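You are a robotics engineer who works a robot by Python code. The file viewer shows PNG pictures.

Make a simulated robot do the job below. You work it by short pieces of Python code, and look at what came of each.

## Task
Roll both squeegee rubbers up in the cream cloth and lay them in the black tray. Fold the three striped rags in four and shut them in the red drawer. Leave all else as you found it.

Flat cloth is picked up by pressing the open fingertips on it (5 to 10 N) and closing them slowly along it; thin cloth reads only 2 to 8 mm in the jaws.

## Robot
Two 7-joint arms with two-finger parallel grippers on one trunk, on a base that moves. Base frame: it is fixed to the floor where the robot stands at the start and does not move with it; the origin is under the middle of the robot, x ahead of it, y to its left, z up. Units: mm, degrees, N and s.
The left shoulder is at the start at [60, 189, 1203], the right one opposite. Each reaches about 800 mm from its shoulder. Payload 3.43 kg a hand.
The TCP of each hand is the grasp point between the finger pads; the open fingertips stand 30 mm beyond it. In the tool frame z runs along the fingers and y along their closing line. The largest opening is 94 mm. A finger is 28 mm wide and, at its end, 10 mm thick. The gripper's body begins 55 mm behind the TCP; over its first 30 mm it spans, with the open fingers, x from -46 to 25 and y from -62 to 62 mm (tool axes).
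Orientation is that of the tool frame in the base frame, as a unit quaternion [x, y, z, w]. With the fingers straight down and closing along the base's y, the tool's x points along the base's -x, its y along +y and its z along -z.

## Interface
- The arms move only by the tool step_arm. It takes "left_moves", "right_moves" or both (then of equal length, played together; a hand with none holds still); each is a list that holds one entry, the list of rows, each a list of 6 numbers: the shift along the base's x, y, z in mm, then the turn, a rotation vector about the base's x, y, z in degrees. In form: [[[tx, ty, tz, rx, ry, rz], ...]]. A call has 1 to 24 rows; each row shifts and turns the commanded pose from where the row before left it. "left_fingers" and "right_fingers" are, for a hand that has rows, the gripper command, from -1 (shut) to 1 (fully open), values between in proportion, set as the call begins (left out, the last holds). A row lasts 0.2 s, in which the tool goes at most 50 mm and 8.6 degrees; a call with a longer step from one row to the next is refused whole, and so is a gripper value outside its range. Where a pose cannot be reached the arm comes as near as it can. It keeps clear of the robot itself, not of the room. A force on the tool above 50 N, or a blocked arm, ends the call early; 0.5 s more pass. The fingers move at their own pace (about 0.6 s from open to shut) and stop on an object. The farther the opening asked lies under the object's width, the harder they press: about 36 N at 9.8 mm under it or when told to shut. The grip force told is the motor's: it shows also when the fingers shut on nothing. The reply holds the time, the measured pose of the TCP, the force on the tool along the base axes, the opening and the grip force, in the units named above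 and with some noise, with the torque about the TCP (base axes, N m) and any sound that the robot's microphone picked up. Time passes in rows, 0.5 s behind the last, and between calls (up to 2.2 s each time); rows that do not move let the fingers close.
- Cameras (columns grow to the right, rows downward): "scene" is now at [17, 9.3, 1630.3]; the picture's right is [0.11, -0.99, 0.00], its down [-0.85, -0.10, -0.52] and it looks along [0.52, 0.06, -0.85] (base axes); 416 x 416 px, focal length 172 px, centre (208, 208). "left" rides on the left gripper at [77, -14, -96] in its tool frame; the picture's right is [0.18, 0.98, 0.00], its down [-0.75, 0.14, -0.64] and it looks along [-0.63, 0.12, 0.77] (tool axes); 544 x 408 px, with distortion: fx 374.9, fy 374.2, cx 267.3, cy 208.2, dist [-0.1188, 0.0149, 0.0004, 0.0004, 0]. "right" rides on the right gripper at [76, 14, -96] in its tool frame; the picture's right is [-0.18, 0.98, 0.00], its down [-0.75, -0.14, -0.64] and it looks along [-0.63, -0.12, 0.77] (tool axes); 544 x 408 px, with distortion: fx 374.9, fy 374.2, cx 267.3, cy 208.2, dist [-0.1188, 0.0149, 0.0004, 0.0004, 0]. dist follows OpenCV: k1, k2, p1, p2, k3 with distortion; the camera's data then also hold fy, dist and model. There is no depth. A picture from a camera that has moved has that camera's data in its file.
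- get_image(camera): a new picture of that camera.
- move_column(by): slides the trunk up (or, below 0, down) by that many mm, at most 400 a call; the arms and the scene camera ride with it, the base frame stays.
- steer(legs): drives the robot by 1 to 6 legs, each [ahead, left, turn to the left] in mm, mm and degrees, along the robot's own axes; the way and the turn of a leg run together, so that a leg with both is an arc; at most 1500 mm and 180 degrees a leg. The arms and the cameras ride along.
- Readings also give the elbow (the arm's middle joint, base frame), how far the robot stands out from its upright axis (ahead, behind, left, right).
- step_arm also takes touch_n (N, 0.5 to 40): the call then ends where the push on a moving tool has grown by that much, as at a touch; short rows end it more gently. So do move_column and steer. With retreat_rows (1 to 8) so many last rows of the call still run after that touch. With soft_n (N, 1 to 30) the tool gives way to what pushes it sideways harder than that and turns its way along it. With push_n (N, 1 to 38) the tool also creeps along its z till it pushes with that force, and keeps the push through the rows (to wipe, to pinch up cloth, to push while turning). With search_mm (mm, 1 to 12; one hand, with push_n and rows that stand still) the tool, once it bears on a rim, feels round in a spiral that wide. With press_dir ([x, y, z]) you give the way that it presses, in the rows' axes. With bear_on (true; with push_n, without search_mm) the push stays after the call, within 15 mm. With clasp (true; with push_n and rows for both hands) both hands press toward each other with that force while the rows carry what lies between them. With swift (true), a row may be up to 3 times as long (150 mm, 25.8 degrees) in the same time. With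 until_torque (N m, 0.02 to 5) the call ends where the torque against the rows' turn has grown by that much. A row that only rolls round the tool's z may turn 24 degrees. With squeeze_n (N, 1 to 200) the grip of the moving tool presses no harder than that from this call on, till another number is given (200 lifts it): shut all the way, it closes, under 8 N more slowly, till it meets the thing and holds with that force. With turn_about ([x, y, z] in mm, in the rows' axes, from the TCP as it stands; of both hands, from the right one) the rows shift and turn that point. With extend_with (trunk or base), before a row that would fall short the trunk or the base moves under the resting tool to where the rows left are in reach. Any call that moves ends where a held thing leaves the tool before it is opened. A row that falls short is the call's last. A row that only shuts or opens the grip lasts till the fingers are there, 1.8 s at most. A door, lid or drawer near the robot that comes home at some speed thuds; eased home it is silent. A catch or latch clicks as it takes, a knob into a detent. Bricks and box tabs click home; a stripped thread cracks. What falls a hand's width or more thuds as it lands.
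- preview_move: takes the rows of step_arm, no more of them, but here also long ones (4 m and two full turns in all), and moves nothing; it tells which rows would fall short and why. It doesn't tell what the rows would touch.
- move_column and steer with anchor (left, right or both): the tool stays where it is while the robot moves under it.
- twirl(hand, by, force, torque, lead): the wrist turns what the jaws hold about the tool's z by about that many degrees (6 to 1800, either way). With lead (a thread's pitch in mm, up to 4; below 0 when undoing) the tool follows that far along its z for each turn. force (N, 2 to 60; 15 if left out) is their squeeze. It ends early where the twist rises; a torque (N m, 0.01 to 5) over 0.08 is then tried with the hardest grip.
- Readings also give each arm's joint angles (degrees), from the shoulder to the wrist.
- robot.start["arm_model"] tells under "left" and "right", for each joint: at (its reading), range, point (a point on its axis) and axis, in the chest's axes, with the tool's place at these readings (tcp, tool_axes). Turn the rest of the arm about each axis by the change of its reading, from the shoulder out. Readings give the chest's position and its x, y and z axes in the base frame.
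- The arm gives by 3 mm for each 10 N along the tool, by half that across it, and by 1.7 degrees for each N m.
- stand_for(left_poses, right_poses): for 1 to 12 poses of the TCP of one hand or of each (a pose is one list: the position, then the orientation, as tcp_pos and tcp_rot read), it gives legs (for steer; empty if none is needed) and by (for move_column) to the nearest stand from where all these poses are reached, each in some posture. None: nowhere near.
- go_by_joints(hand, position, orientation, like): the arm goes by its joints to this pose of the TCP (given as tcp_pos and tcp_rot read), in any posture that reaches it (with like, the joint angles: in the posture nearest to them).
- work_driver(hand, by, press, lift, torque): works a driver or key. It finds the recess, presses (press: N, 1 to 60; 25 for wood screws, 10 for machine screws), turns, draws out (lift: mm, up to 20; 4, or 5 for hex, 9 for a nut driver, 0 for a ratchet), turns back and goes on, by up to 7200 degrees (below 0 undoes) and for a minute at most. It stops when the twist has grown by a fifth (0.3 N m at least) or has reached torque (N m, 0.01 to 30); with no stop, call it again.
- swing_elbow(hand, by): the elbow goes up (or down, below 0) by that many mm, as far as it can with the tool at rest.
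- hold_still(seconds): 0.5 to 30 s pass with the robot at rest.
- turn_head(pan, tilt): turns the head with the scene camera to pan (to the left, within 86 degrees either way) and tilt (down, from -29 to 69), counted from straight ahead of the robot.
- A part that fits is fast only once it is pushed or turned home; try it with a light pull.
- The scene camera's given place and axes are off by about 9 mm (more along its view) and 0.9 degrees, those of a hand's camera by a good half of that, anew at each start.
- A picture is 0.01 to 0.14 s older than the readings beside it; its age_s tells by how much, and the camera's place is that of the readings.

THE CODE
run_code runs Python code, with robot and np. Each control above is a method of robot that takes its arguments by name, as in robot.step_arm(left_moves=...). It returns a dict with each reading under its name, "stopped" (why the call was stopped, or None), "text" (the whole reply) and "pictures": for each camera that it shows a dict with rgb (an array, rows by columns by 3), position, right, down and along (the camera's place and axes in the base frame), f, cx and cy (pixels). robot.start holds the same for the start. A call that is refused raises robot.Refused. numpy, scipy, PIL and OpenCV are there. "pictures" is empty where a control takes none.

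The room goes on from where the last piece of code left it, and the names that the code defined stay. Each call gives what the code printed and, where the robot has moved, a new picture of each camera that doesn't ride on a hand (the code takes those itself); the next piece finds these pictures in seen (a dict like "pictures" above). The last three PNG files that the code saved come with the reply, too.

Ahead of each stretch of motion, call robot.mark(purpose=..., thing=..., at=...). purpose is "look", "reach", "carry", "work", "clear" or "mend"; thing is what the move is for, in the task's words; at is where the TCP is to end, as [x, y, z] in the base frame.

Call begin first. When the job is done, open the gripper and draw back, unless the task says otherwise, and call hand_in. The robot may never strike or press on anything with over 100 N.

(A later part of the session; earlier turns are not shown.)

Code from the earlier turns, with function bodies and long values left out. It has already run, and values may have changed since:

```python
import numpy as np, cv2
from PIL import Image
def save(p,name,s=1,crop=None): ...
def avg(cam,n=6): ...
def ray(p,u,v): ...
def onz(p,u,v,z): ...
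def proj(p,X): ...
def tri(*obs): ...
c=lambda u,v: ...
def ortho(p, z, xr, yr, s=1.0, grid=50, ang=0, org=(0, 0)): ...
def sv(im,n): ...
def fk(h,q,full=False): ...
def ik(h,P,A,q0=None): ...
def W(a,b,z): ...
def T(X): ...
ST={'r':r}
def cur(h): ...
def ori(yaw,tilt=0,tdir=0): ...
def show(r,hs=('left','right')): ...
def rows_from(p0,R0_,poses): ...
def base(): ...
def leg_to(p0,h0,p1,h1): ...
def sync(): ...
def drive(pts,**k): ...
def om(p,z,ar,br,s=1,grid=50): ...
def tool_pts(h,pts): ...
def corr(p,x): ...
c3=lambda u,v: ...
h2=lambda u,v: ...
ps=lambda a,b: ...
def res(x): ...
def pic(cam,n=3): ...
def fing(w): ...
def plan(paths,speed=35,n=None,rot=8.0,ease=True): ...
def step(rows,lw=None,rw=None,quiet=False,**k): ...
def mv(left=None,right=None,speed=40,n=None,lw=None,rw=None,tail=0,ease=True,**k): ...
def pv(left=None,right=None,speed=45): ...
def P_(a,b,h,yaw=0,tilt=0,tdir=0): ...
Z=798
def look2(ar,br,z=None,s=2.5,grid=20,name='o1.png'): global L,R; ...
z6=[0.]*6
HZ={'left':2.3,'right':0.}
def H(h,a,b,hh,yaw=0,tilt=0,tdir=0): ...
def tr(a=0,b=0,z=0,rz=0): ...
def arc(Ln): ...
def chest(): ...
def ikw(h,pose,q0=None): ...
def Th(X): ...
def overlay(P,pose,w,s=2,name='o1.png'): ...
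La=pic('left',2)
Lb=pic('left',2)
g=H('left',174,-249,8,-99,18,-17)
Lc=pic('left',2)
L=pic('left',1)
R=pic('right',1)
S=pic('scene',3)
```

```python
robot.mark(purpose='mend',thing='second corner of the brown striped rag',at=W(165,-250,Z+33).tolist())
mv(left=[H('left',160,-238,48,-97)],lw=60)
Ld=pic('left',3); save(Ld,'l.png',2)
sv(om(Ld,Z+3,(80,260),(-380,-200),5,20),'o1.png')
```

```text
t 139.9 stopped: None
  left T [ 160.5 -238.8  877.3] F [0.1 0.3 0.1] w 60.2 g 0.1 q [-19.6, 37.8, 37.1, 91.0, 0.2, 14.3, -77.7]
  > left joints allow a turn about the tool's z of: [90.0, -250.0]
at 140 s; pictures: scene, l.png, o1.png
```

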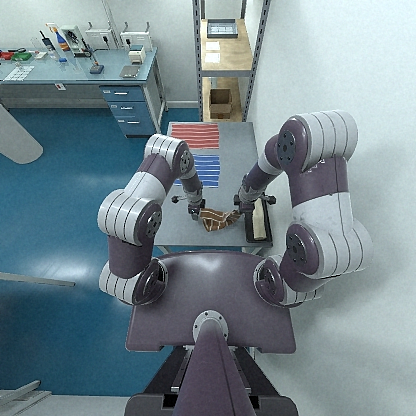

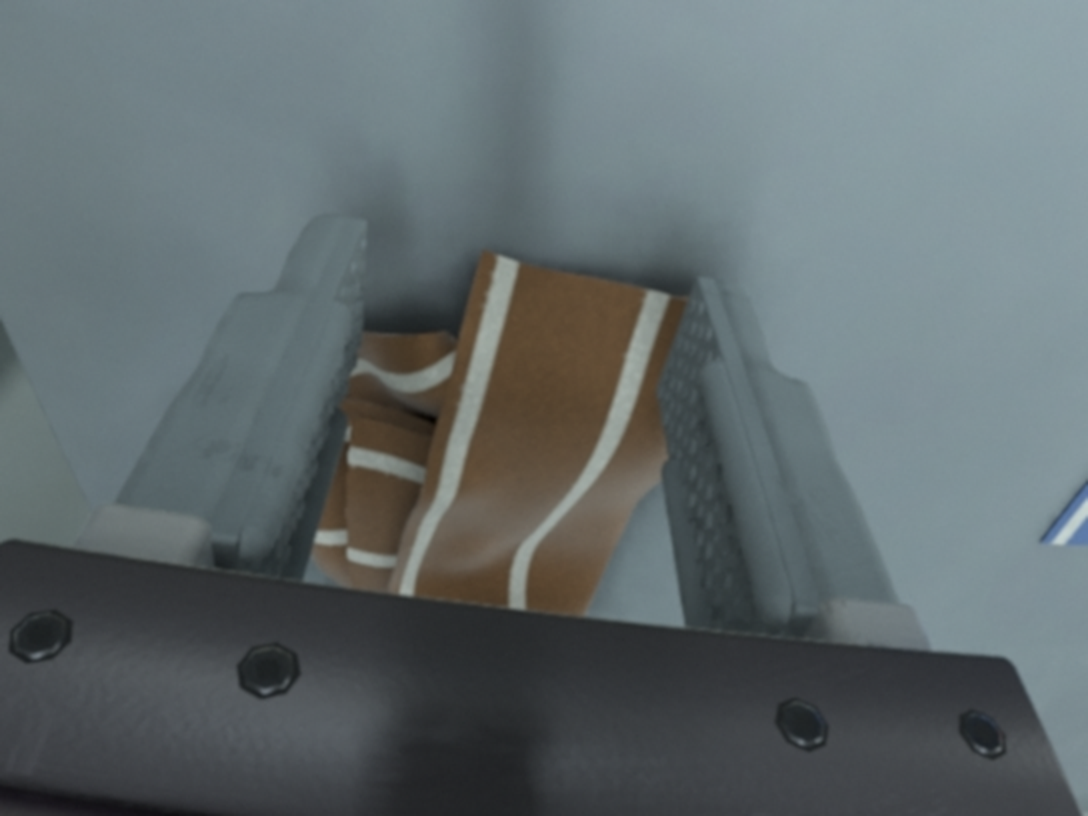

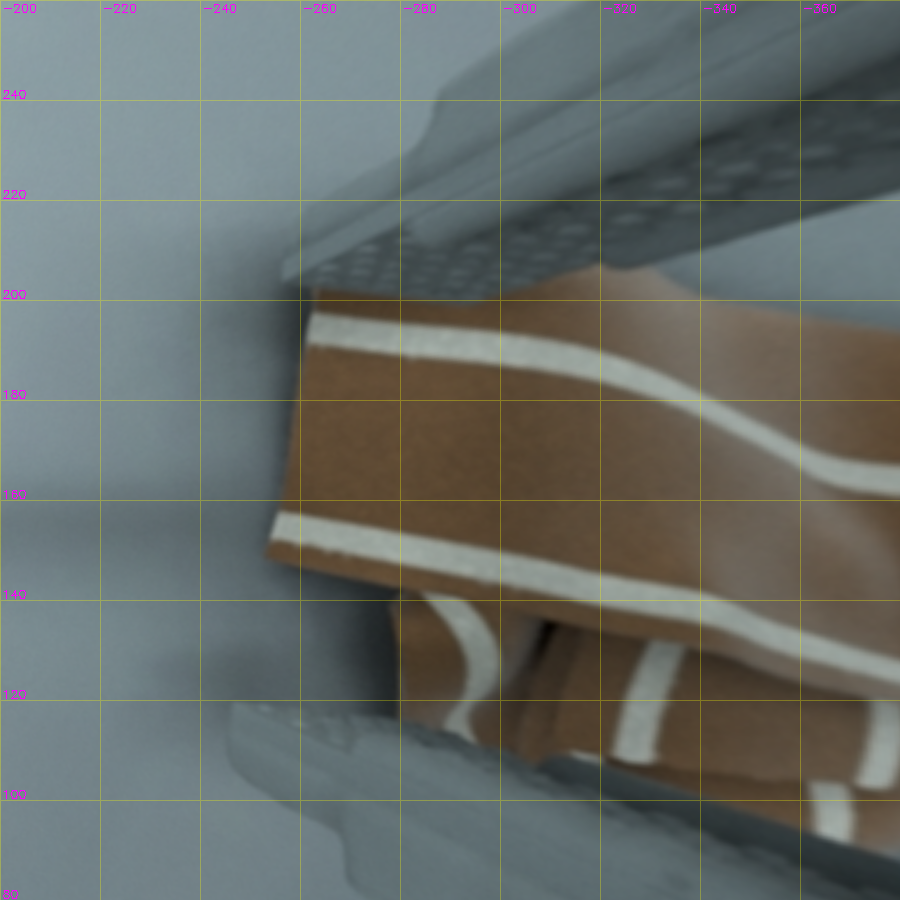

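```python
def press(hs,F=8,tol=2.5):
    for it in range(3):
        f={h:ST['r'][h+'_force'][2] for h in hs}
        if all(abs(v-F)<=tol for v in f.values()): break
        step({h:[tr(0,0,-float(np.clip((F-f[h])*0.3+(0.5 if f[h]<1 else 0),-3,3))),z6] for h in hs})
mv(left=[H('left',165,-255,18,-98,2,-19),H('left',166,-258,-0.8,-98,2,-19)],lw=22,speed=14,tail=1)
press(['left'])
Le=pic('left',1)
step({'left':[z6]*2},lw=0,squeeze_n=25)
L=pic('left',1); sv(np.hstack([Le['rgb'],L['rgb']]),'lr.png')
```

```text
t 141.4 stopped: None
  left T [ 167.  -258.4  833.3] F [-0.   0.7 12.1] w 19.7 g 0.1 q [-22.0, 46.0, 37.8, 84.9, 0.5, 8.9, -76.4]
  > left joints allow a turn about the tool's z of: [90.0, -250.0]
t 142.4 stopped: None
  left T [ 166.4 -258.3  833.4] F [1.  0.4 7.9] w 19.8 g 0.5 q [-22.1, 45.7, 38.0, 85.2, 0.5, 8.2, -76.4]
  > left joints allow a turn about the tool's z of: [90.0, -250.0]
t 147.8 stopped: None
  left T [ 166.8 -258.4  833.7] F [1.9 0.7 8. ] w 0.0 g 7.5 q [-22.1, 45.8, 37.8, 85.1, 0.6, 8.7, -76.4]
  > left joints allow a turn about the tool's z of: [90.0, -250.0]
at 148 s; pictures: scene, lr.png
```

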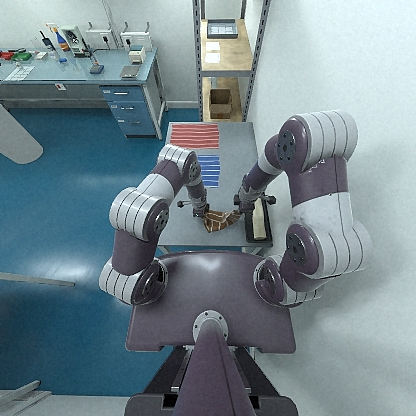

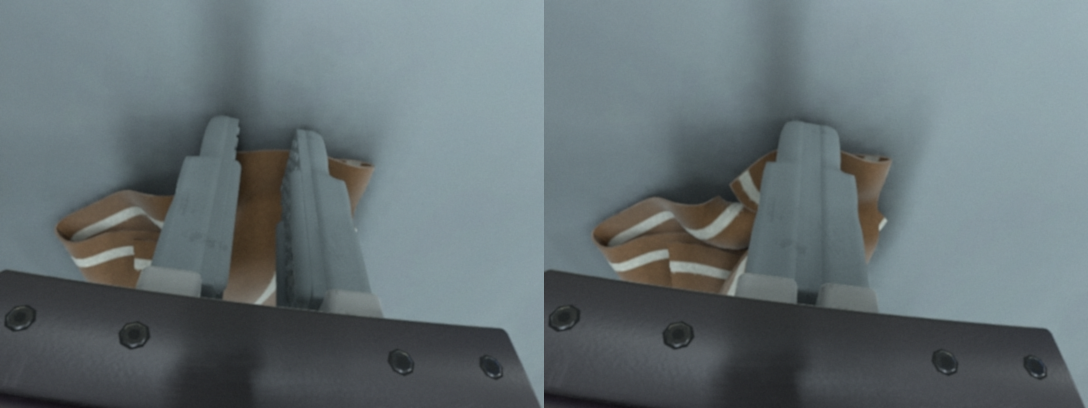

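```python
step({'left':[tr(0,0,8),tr(-4,3,12),tr(-6,6,10)]})
step({'left':[tr(-4,4,4),z6]},lw=50)
Lf=pic('left',3); save(Lf,'l.png',2)
sv(om(Lf,Z+5,(80,260),(-380,-200),5,20),'o1.png')
S=pic('scene',6); sv(om(S,Z+5,(80,260),(-380,-200),4,20),'o2.png')
```

```text
t 148.9 stopped: None
  left T [ 155.1 -248.1  861.2] F [0.1 0.5 0.2] w 0.0 g 8.0 q [-21.3, 39.3, 38.7, 90.9, 0.4, 8.8, -77.0]
  > left joints allow a turn about the tool's z of: [90.0, -250.0]
t 149.5 stopped: None
  left T [ 150.7 -243.9  865. ] F [0.1 0.5 0.3] w 50.4 g 0.0 q [-20.9, 38.0, 39.1, 92.3, 0.6, 8.5, -77.5]
  > left joints allow a turn about the tool's z of: [90.0, -250.0]
at 150 s; pictures: scene, l.png, o1.png, o2.png
```

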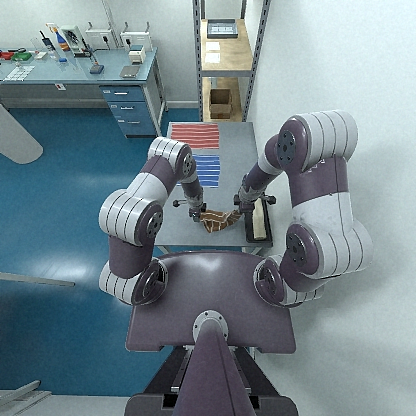

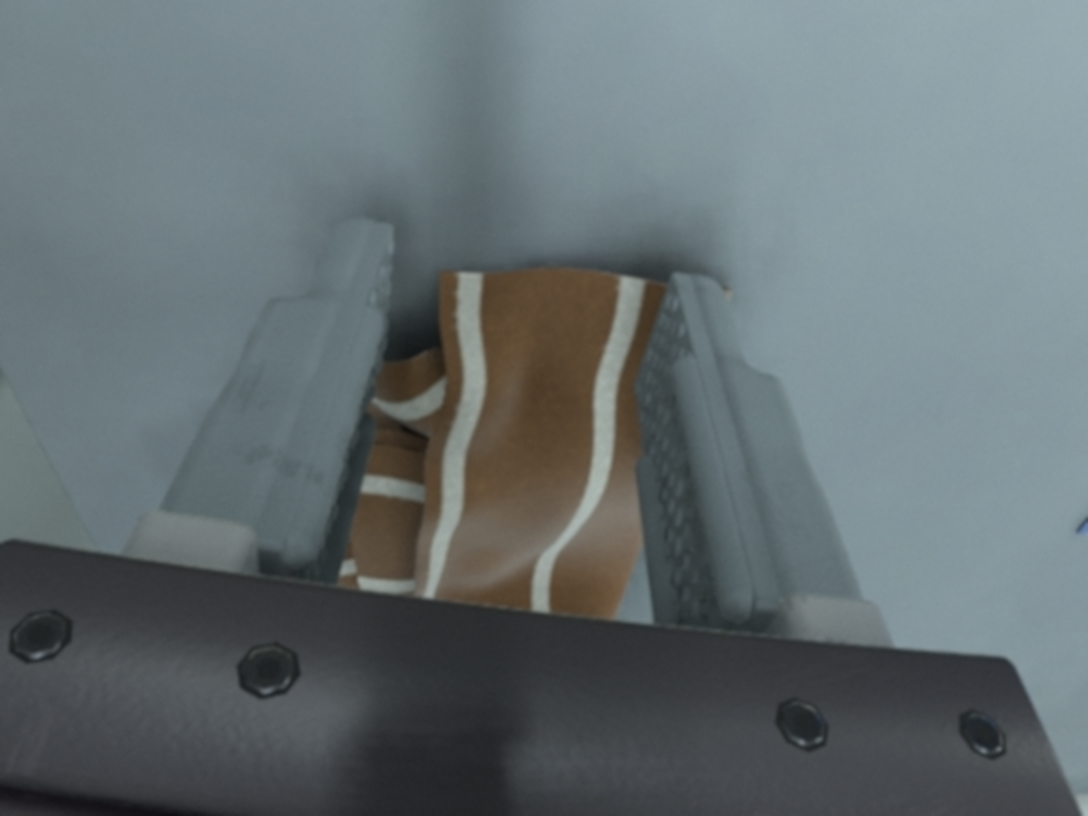

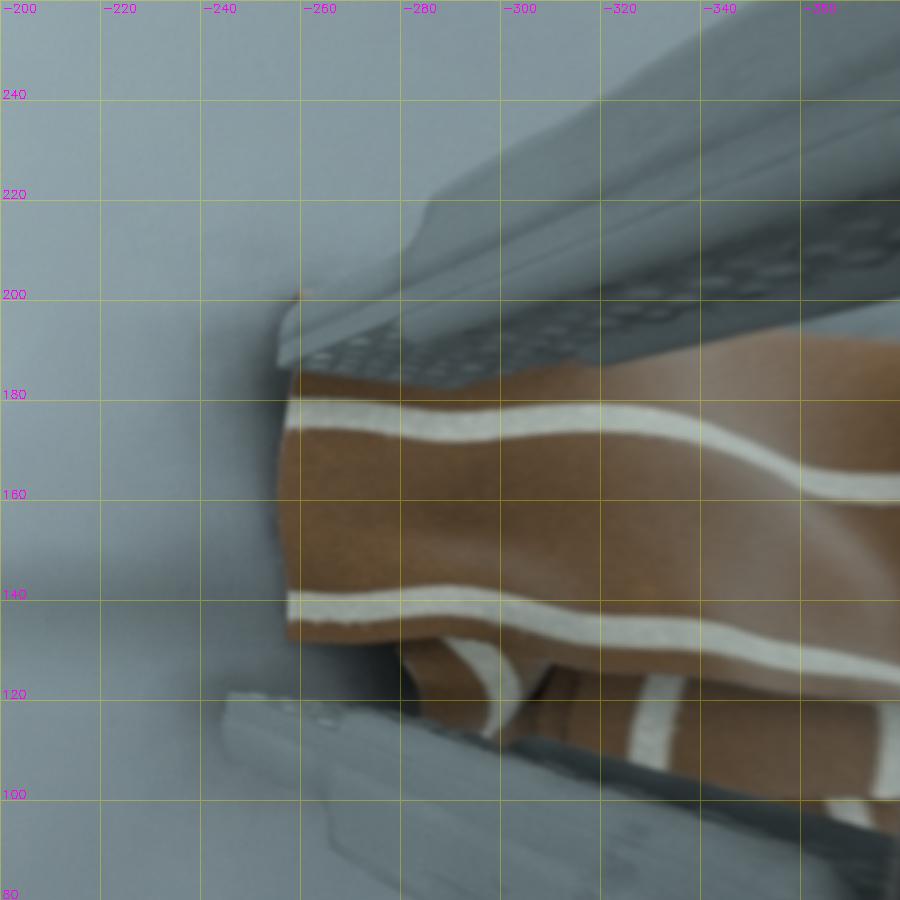

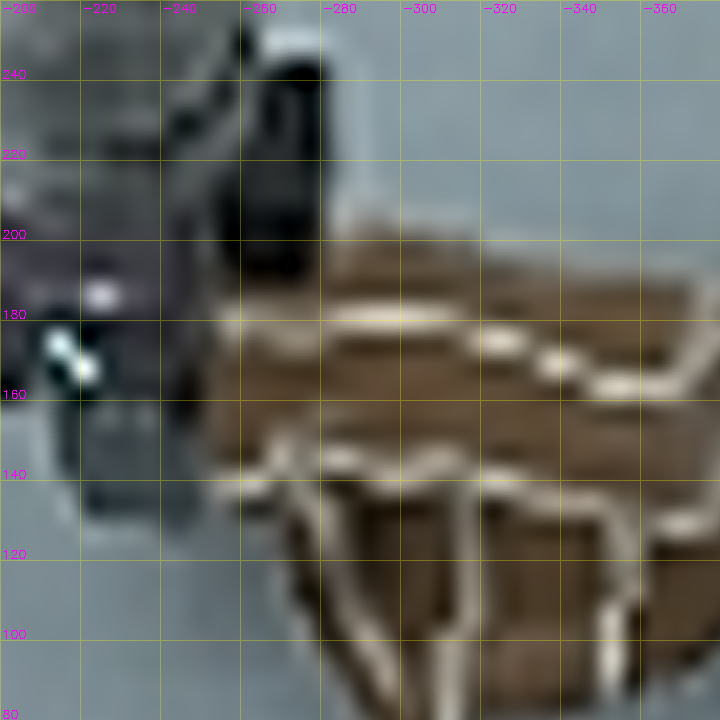

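```python
mv(left=[H('left',143,-251,20,-93,7,-21),H('left',144,-253,5.2,-93,8,-21)],lw=36,speed=14,tail=1)
Le=pic('left',1)
print(Th(cur('left')[0]+cur('left')[1].apply([0,0,30])))
save(Le,'l.png',2)
```

```text
t 150.7 stopped: None
  left T [ 140.4 -251.2  834.8] F [0.1 0.2 0.5] w 36.6 g 0.1 q [-23.0, 41.7, 41.1, 94.2, 6.5, -4.9, -76.9]
  > left joints allow a turn about the tool's z of: [100.0, -360.0]
[ 144.2 -252.5    7.1]
at 151 s; pictures: scene, l.png
```

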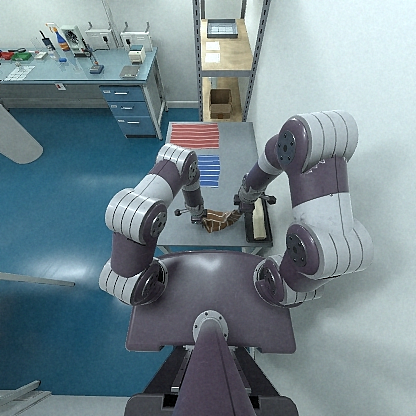

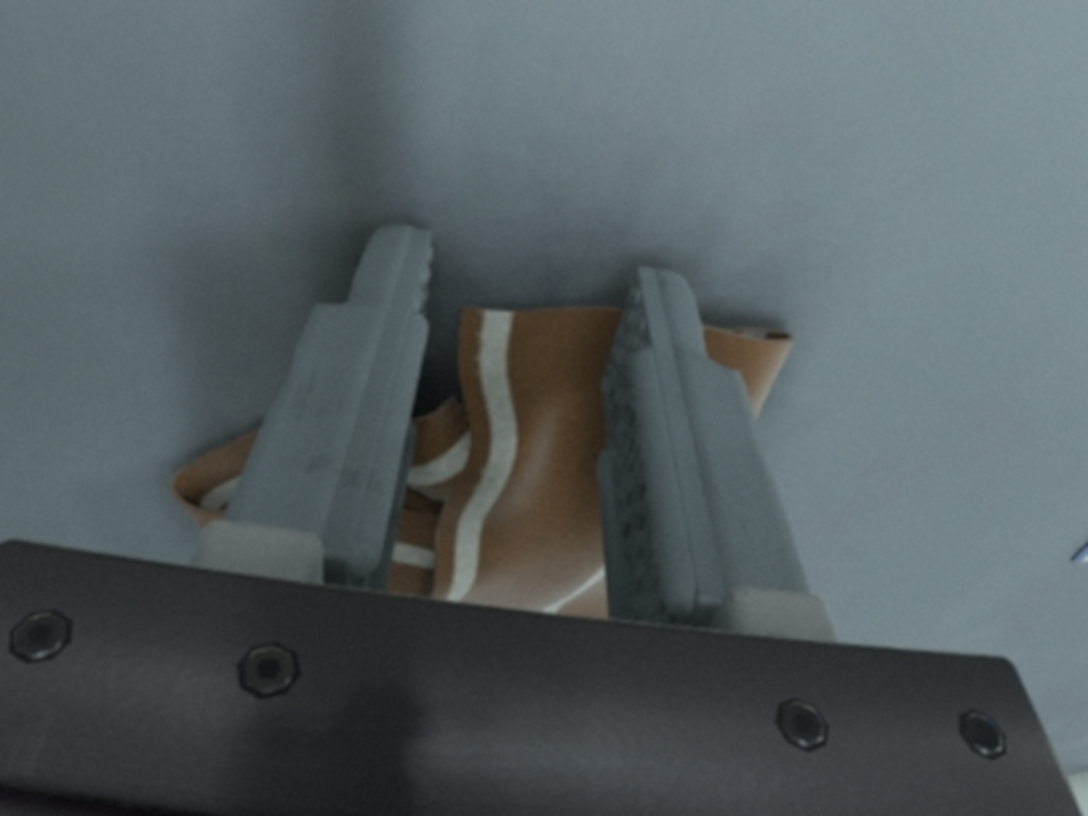

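```python
step({'left':[tr(0,0,-1),tr(0,0,-1),z6]},lw=0,squeeze_n=25)
L=pic('left',1); save(L,'l.png',2)
```

```text
t 152.1 stopped: None
  left T [ 140.6 -252.2  833.6] F [0.5 1.  3.4] w 2.4 g 19.9 q [-22.9, 41.3, 42.4, 93.2, 3.2, -5.1, -73.7]
  > left joints allow a turn about the tool's z of: [100.0, -360.0]
at 152 s; pictures: scene, l.png
```

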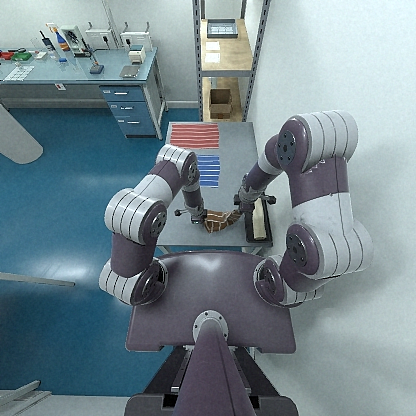

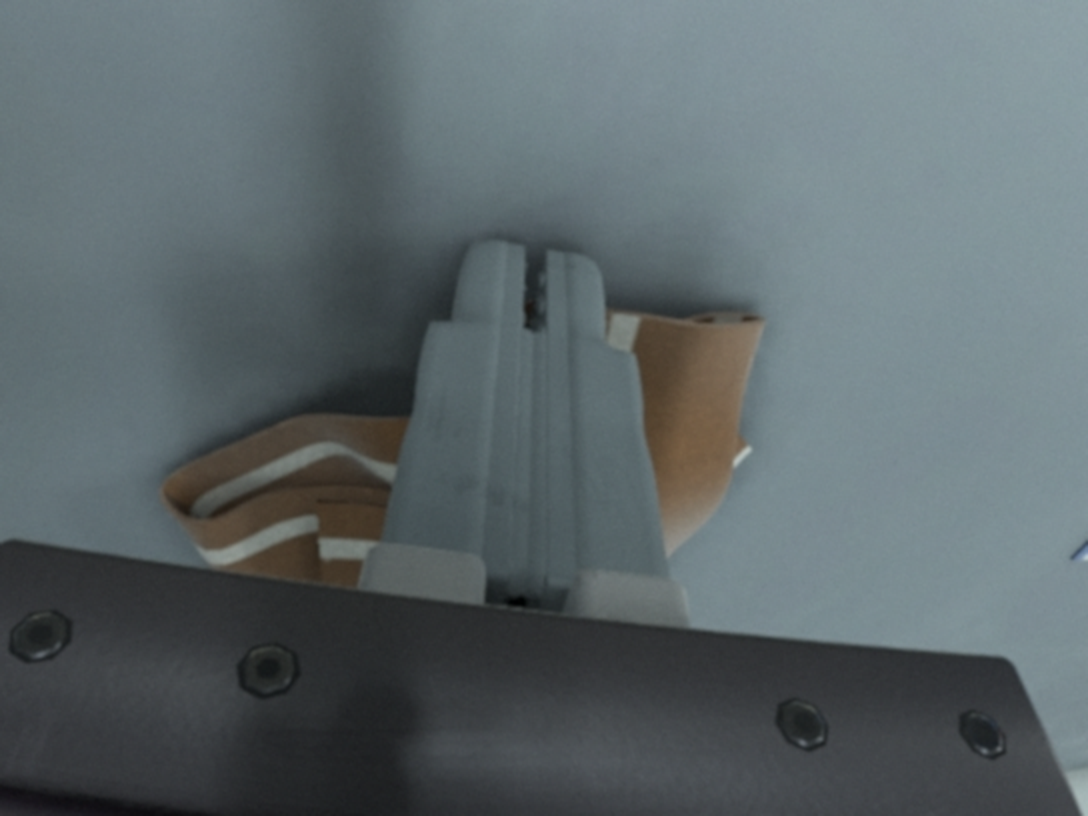

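```python
robot.mark(purpose='work',thing='brown striped rag, spread it between two corners',at=W(200,-120,Z+330).tolist())
lp=[H('left',148,-235,70,-92,8,-20),H('left',175,-170,190,-90,6,-10),H('left',200,-125,295,-90,4,0)]
rp=[H('right',130,-430,175,90,5,10),H('right',165,-415,235,90,5,10),H('right',200,-405,295,90,4,0)]
pv(left=lp,right=rp)
mv(left=lp,right=rp,speed=35)
S=pic('scene',2); L=pic('left',1); R=pic('right',1)
sv(np.hstack([L['rgb'],R['rgb']]),'lr.png'); save(S,'s.png',6,(130,120,290,260))
```

```text
9 every row is in reach
t 155.3 stopped: None
  left T [ 198.1 -124.8 1123.6] F [ 0.1  0.3 -0.1] w 2.2 g 22.8 q [-1.2, 11.8, 16.5, 103.9, -0.5, 43.8, -88.7]
  right T [ 197.6 -404.6 1123. ] F [ 0.  -0.1 -0.2] w 1.9 g 21.6 q [-14.1, 10.6, 21.3, 99.0, -1.1, 44.9, -75.0]
  > left joints allow a turn about the tool's z of: [80.0, -260.0]
  > right joints allow a turn about the tool's z of: [240.0, -90.0]
at 155 s; pictures: scene, lr.png, s.png
```

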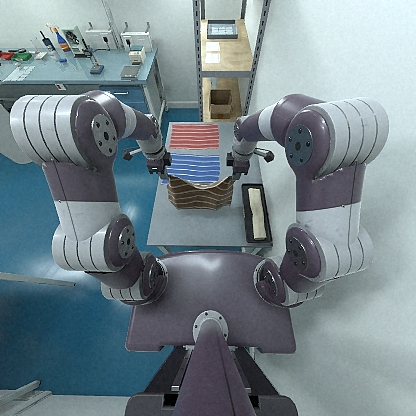

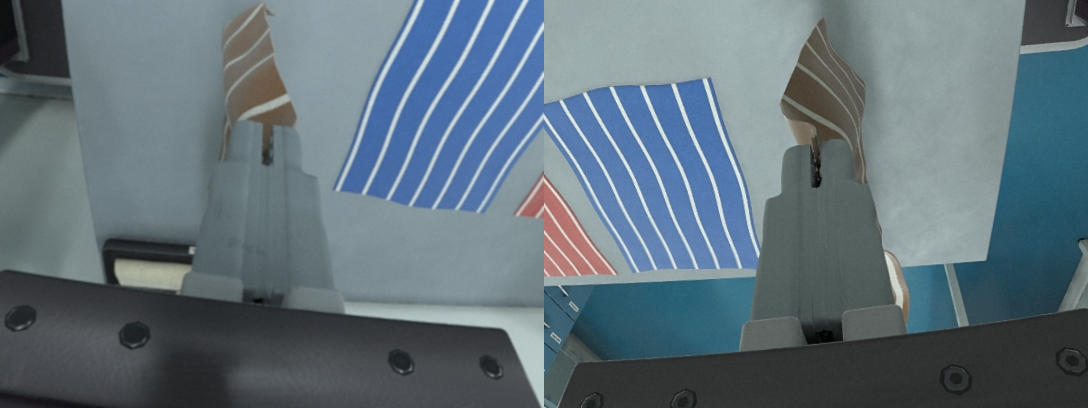

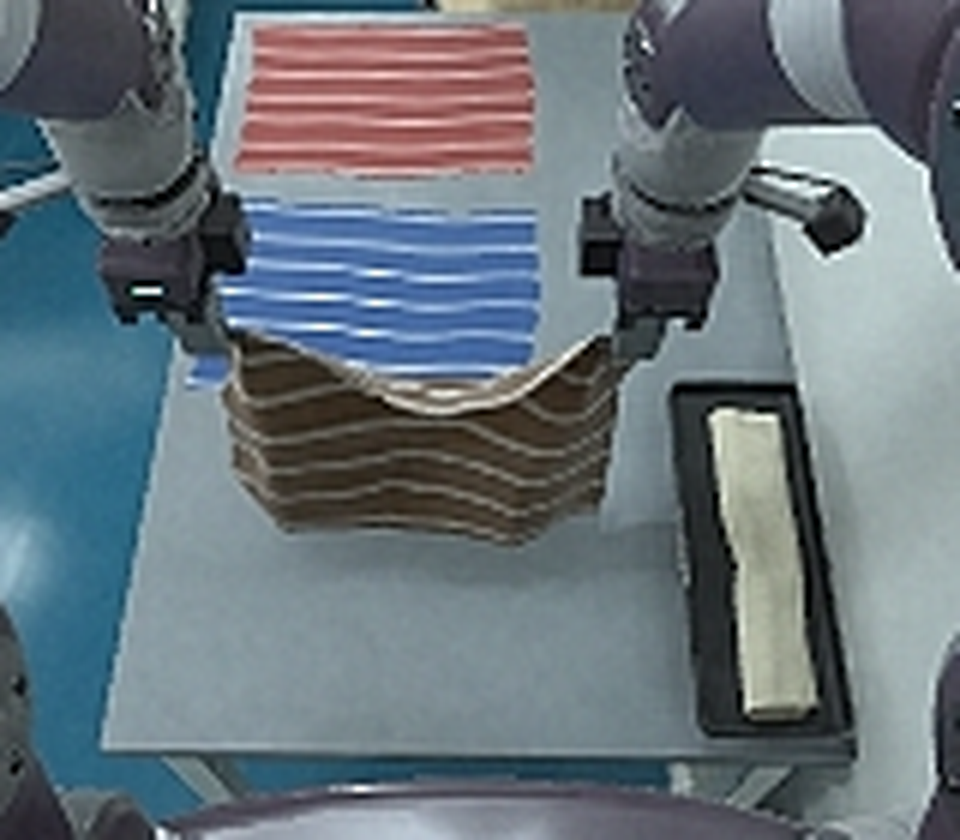

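```python
def pvq(left,right):
    rows=plan({'left':left,'right':right},45)
    rr=robot.preview_move(left_moves=[rows['left'][:24]],right_moves=[rows['right'][:24]]); return rr['text'][:230]
for sp in (170,150,140,120,100):
    for tl in (0,8):
        print('side',sp,tl,pvq([H('left',230,-305+sp/2,100,-90,tl,-90)],[H('right',230,-305-sp/2,100,90,tl,90)]))
for sp in (145,):
  for y in (115,0,-115):
    for tl in (0,10):
        print('behind',sp,y,tl,pvq([H('left',300,-200+y,200,-135),H('left',180+sp/2,-305+y,30,-179,tl,180)],[H('right',120,-420+y,200,45),H('right',180-sp/2,-305+y,30,0,tl,0)]))
```

```text
side 170 0 every row is in reach
side 170 8 every row is in reach
side 150 0 every row is in reach
side 150 8 every row is in reach
side 140 0 every row is in reach
side 140 8 every row is in reach
side 120 0 every row is in reach
side 120 8 every row is in reach
side 100 0 every row is in reach
side 100 8 every row is in reach
behind 145 115 0 every row is in reach
behind 145 115 10 every row is in reach
behind 145 0 0 every row is in reach
behind 145 0 10 every row is in reach
behind 145 -115 0 every row is in reach
behind 145 -115 10 left hand would fall short: row 11, 12, 13 (row 11: joint 6 at its end (1 is at the shoulder); short by 12.0 mm and 2.0 degrees; no clear posture reaches the last pose from here; it does with the base 0.0 mm ahead and -100.0 to th
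at 158 s; pictures: scene
```

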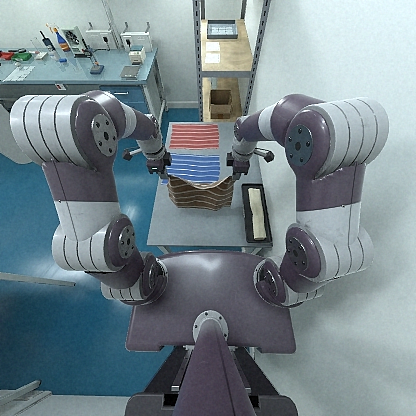

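```python
S=pic('scene',8)
s=12; x0,y0=120,135
im=np.array(Image.fromarray(S['rgb']).crop((x0,y0,290,195)).resize((170*s,60*s),Image.LANCZOS))
for h in ('left','right'):
    for x,col in ((-46,(0,255,0)),(-70,(255,0,0)),(0,(255,255,0))):
        for z in (30,-55,-85,-120,-150,-205):
            u,v=proj(S,tool_pts(h,[[x,0,z]]))[0]; cv2.circle(im,(int((u-x0+.5)*s),int((v-y0+.5)*s)),4,col,-1)
sv(im,'o1.png')
```

```text
at 158 s; pictures: none, as the robot has not moved
```

View /workdir/runs/start0/o1.png

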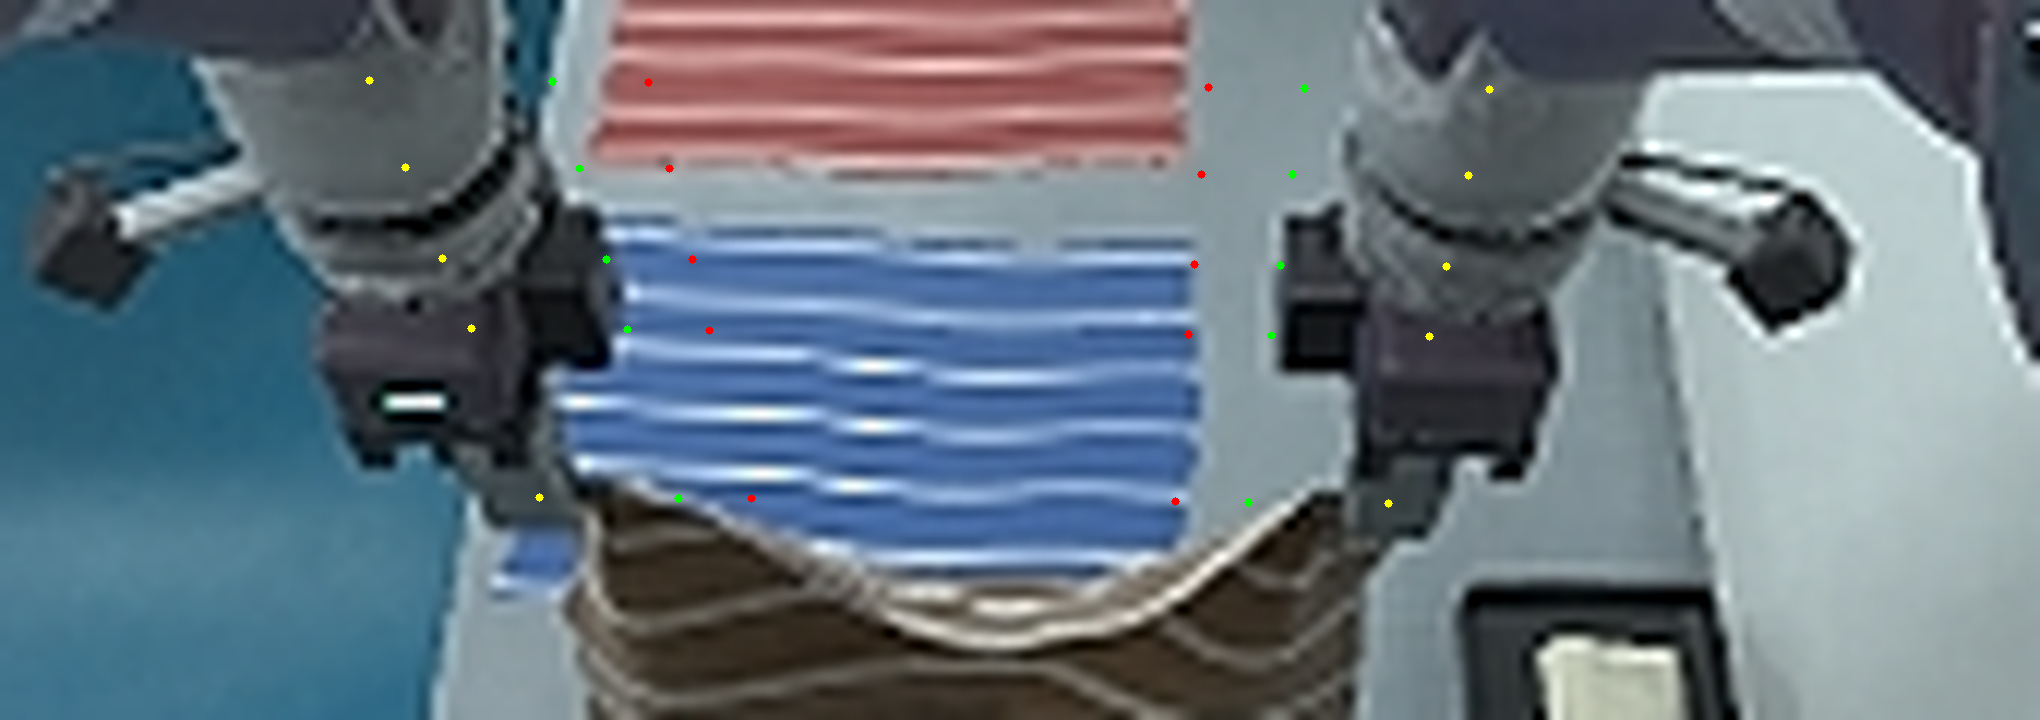

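```python
def both(a,h,bl,br,tl=0,al=None): return H('left',a if al is None else al,bl,h,-90,tl,0),H('right',a,br,h,90,tl,0)
W_=[both(170,290,-60,-372,4),both(140,272,-32,-354,4)]
robot.mark(purpose='work',thing='brown striped rag, first fold',at=W(300,-190,Z+150).tolist())
mv(left=[w[0] for w in W_],right=[w[1] for w in W_],speed=22)
S=pic('scene',1); L=pic('left',1); R=pic('right',1)
sv(np.hstack([L['rgb'],R['rgb']]),'lr.png'); save(S,'s.png',6,(130,120,290,260))
```

```text
t 159.9 stopped: None
  left T [ 137.7  -31.5 1102.3] F [ 0.1 -1.2  0.3] w 2.2 g 22.7 q [15.9, 4.8, 20.9, 114.3, 1.9, 36.2, -107.6]
  right T [ 138.  -352.6 1100. ] F [ 0.1  1.4 -0.4] w 1.9 g 21.8 q [-25.4, 5.7, 25.2, 107.0, -3.0, 38.7, -62.2]
  > left joints allow a turn about the tool's z of: [60.0, -280.0]
  > right joints allow a turn about the tool's z of: [230.0, -110.0]
at 160 s; pictures: scene, lr.png, s.png
```

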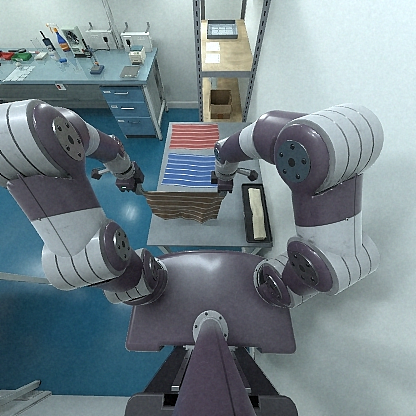

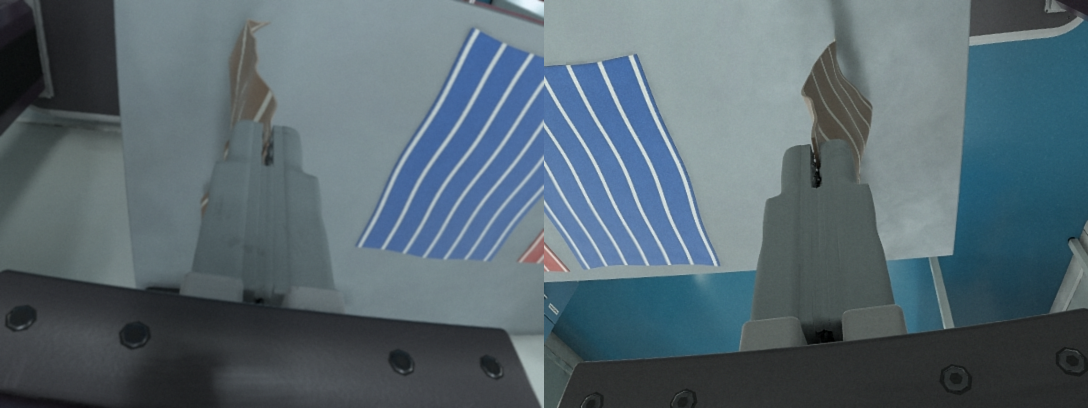

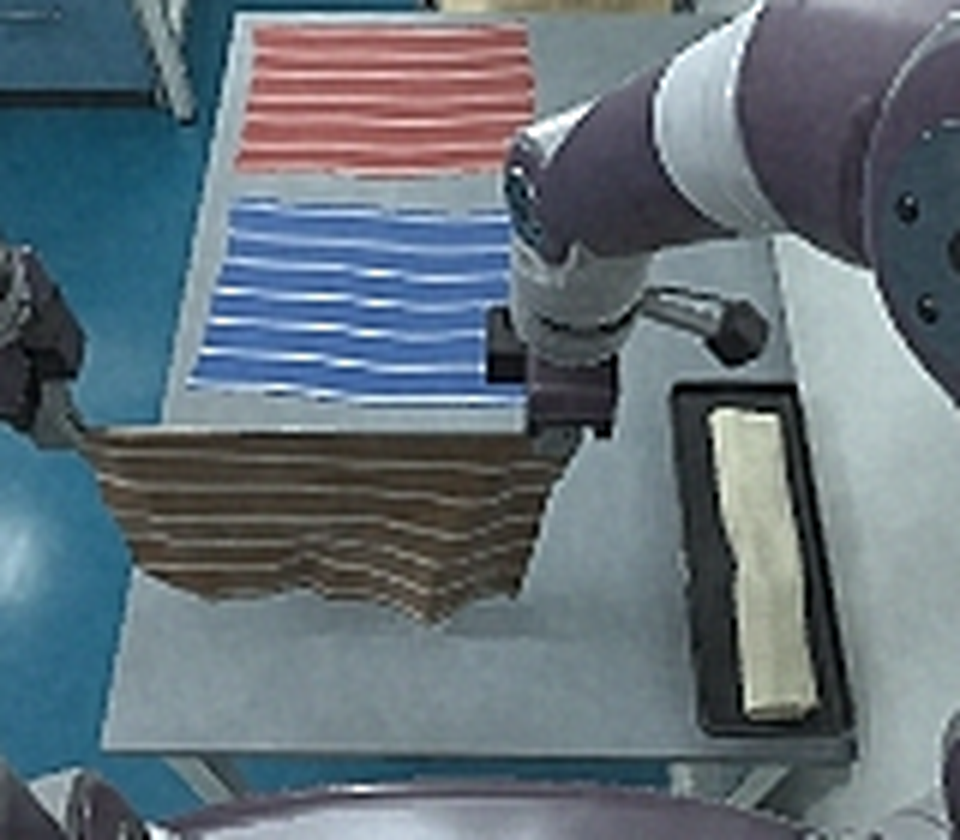

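```python
W_=[both(165,248,-33,-353,4),both(245,175,-33,-353,4),both(325,112,-33,-353,8)]
pv(left=[w[0] for w in W_],right=[w[1] for w in W_])
mv(left=[w[0] for w in W_],right=[w[1] for w in W_],speed=25)
S=pic('scene',4); L=pic('left',1); R=pic('right',1)
sv(np.hstack([L['rgb'],R['rgb']]),'lr.png'); sv(om(S,Z+2,(100,420),(-420,20),2.5,20),'o1.png')
```

```text
7 every row is in reach
t 164.9 stopped: None
  left T [321.2 -32.7 941. ] F [ 0.1 -1.4  0.4] w 2.2 g 22.2 q [10.2, 49.8, 18.5, 73.2, 3.1, 30.7, -102.7]
  right T [ 321.1 -353.5  938.5] F [ 0.1  1.9 -0.4] w 1.9 g 21.4 q [-16.7, 50.6, 21.1, 67.0, -3.7, 33.4, -70.0]
  > left joints allow a turn about the tool's z of: [70.0, -270.0]
  > right joints allow a turn about the tool's z of: [240.0, -100.0]
at 165 s; pictures: scene, lr.png, o1.png
```

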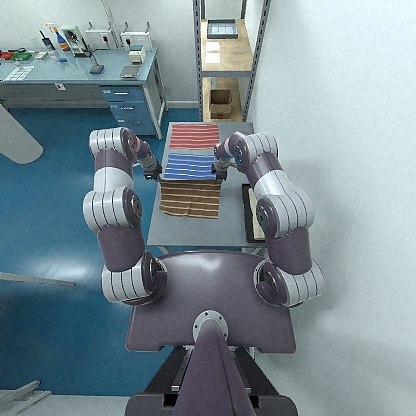

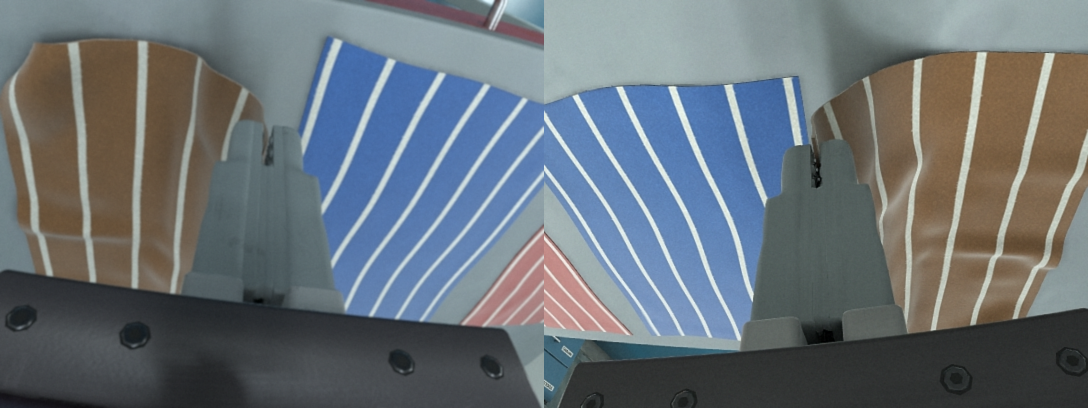

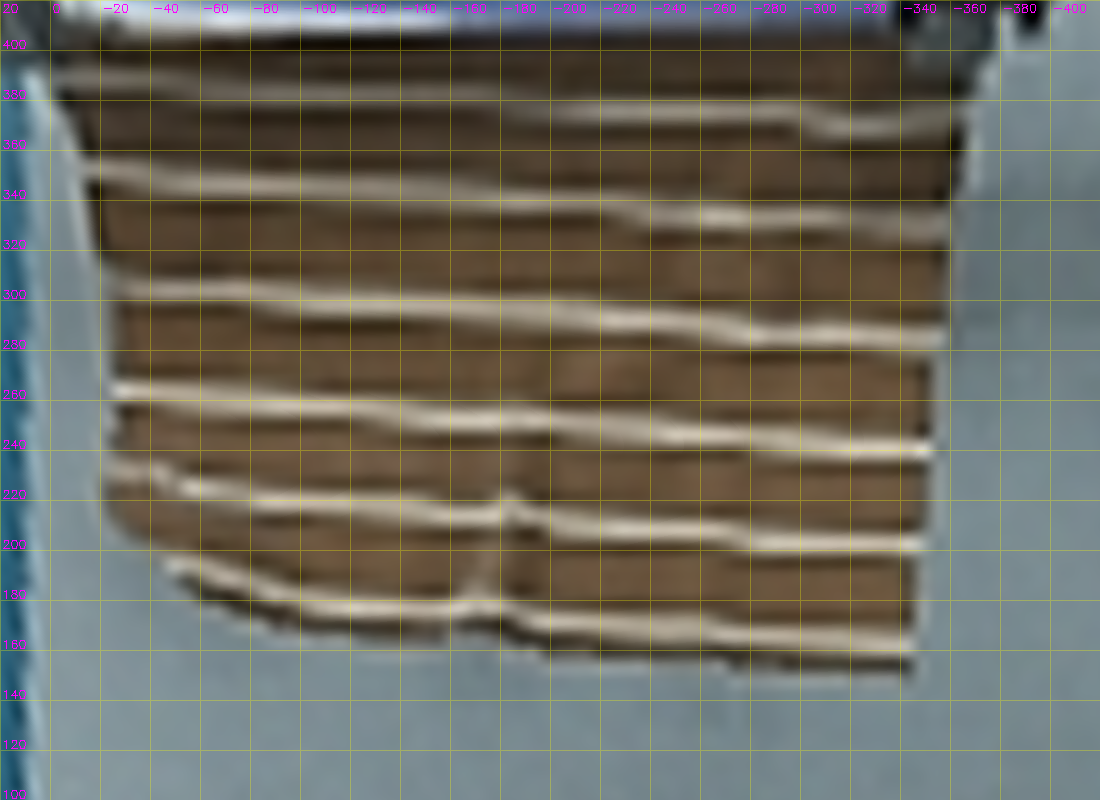

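```python
robot.mark(purpose='mend',thing='tucked corner of the brown striped rag',at=W(325,-190,Z+142).tolist())
def B(a,h,tl=4,bl=-36,br=-355): return H('left',a,bl,h-3,-90,tl,0),H('right',a,br,h+3,90,tl,0)
W_=[B(230,200),B(120,262),B(75,258),B(110,238),B(200,222)]
pv(left=[w[0] for w in W_],right=[w[1] for w in W_])
mv(left=[w[0] for w in W_],right=[w[1] for w in W_],speed=30)
S=pic('scene',1); L=pic('left',1); R=pic('right',1)
sv(np.hstack([L['rgb'],R['rgb']]),'lr.png'); save(S,'s.png',6,(130,120,290,260))
```

```text
11 every row is in reach
t 168.8 stopped: None
  left T [ 197.6  -36.3 1050. ] F [-0.3 -0.7  0.4] w 2.2 g 22.3 q [12.6, 17.9, 24.0, 101.7, 1.3, 32.3, -103.8]
  right T [ 197.6 -355.6 1053.4] F [-0.3  1.1  0. ] w 1.9 g 22.0 q [-21.4, 18.4, 26.6, 95.4, -3.2, 35.8, -66.1]
  > left joints allow a turn about the tool's z of: [60.0, -270.0]
  > right joints allow a turn about the tool's z of: [230.0, -100.0]
at 169 s; pictures: scene, lr.png, s.png
```

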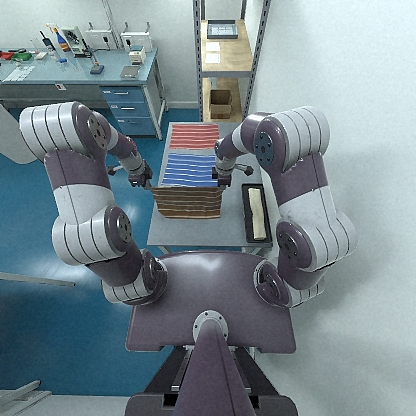

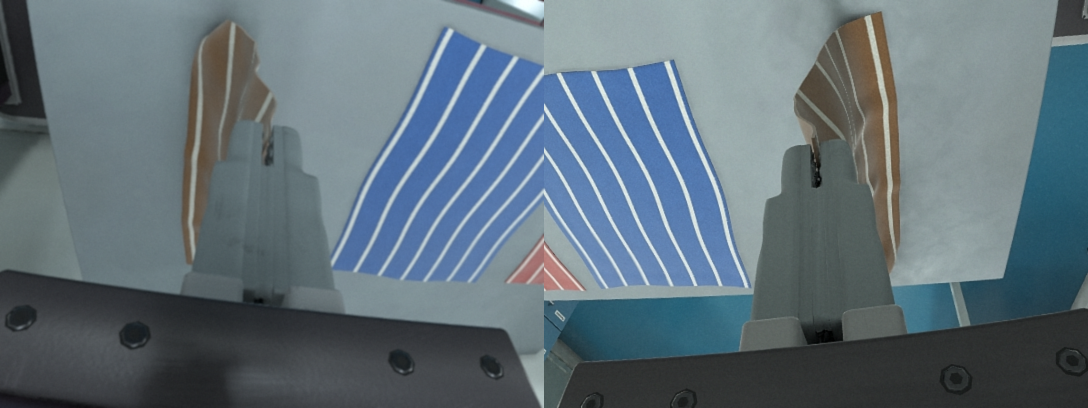

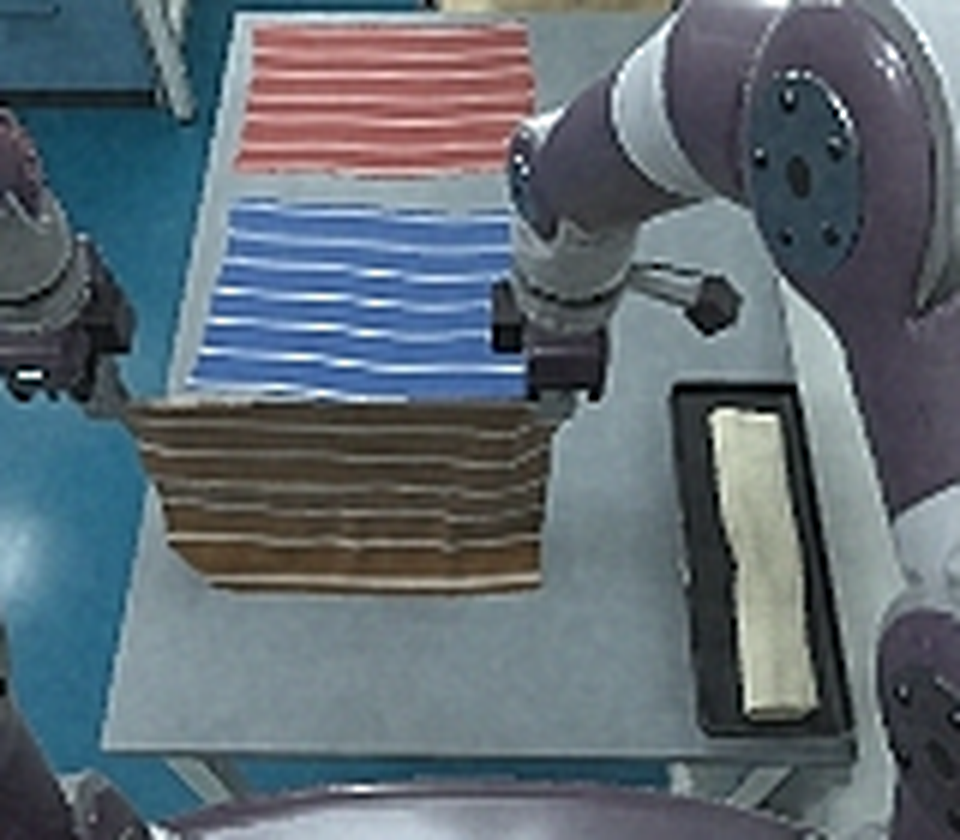

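```python
L=pic('left',6); save(L,'l.png',8,(170,0,300,130))
S=pic('scene',8); save(S,'s.png',14,(145,185,200,230))
sv(om(L,Z+2,(120,260),(-130,10),6,20),'o1.png')
```

```text
at 170 s; pictures: l.png, s.png, o1.png
```

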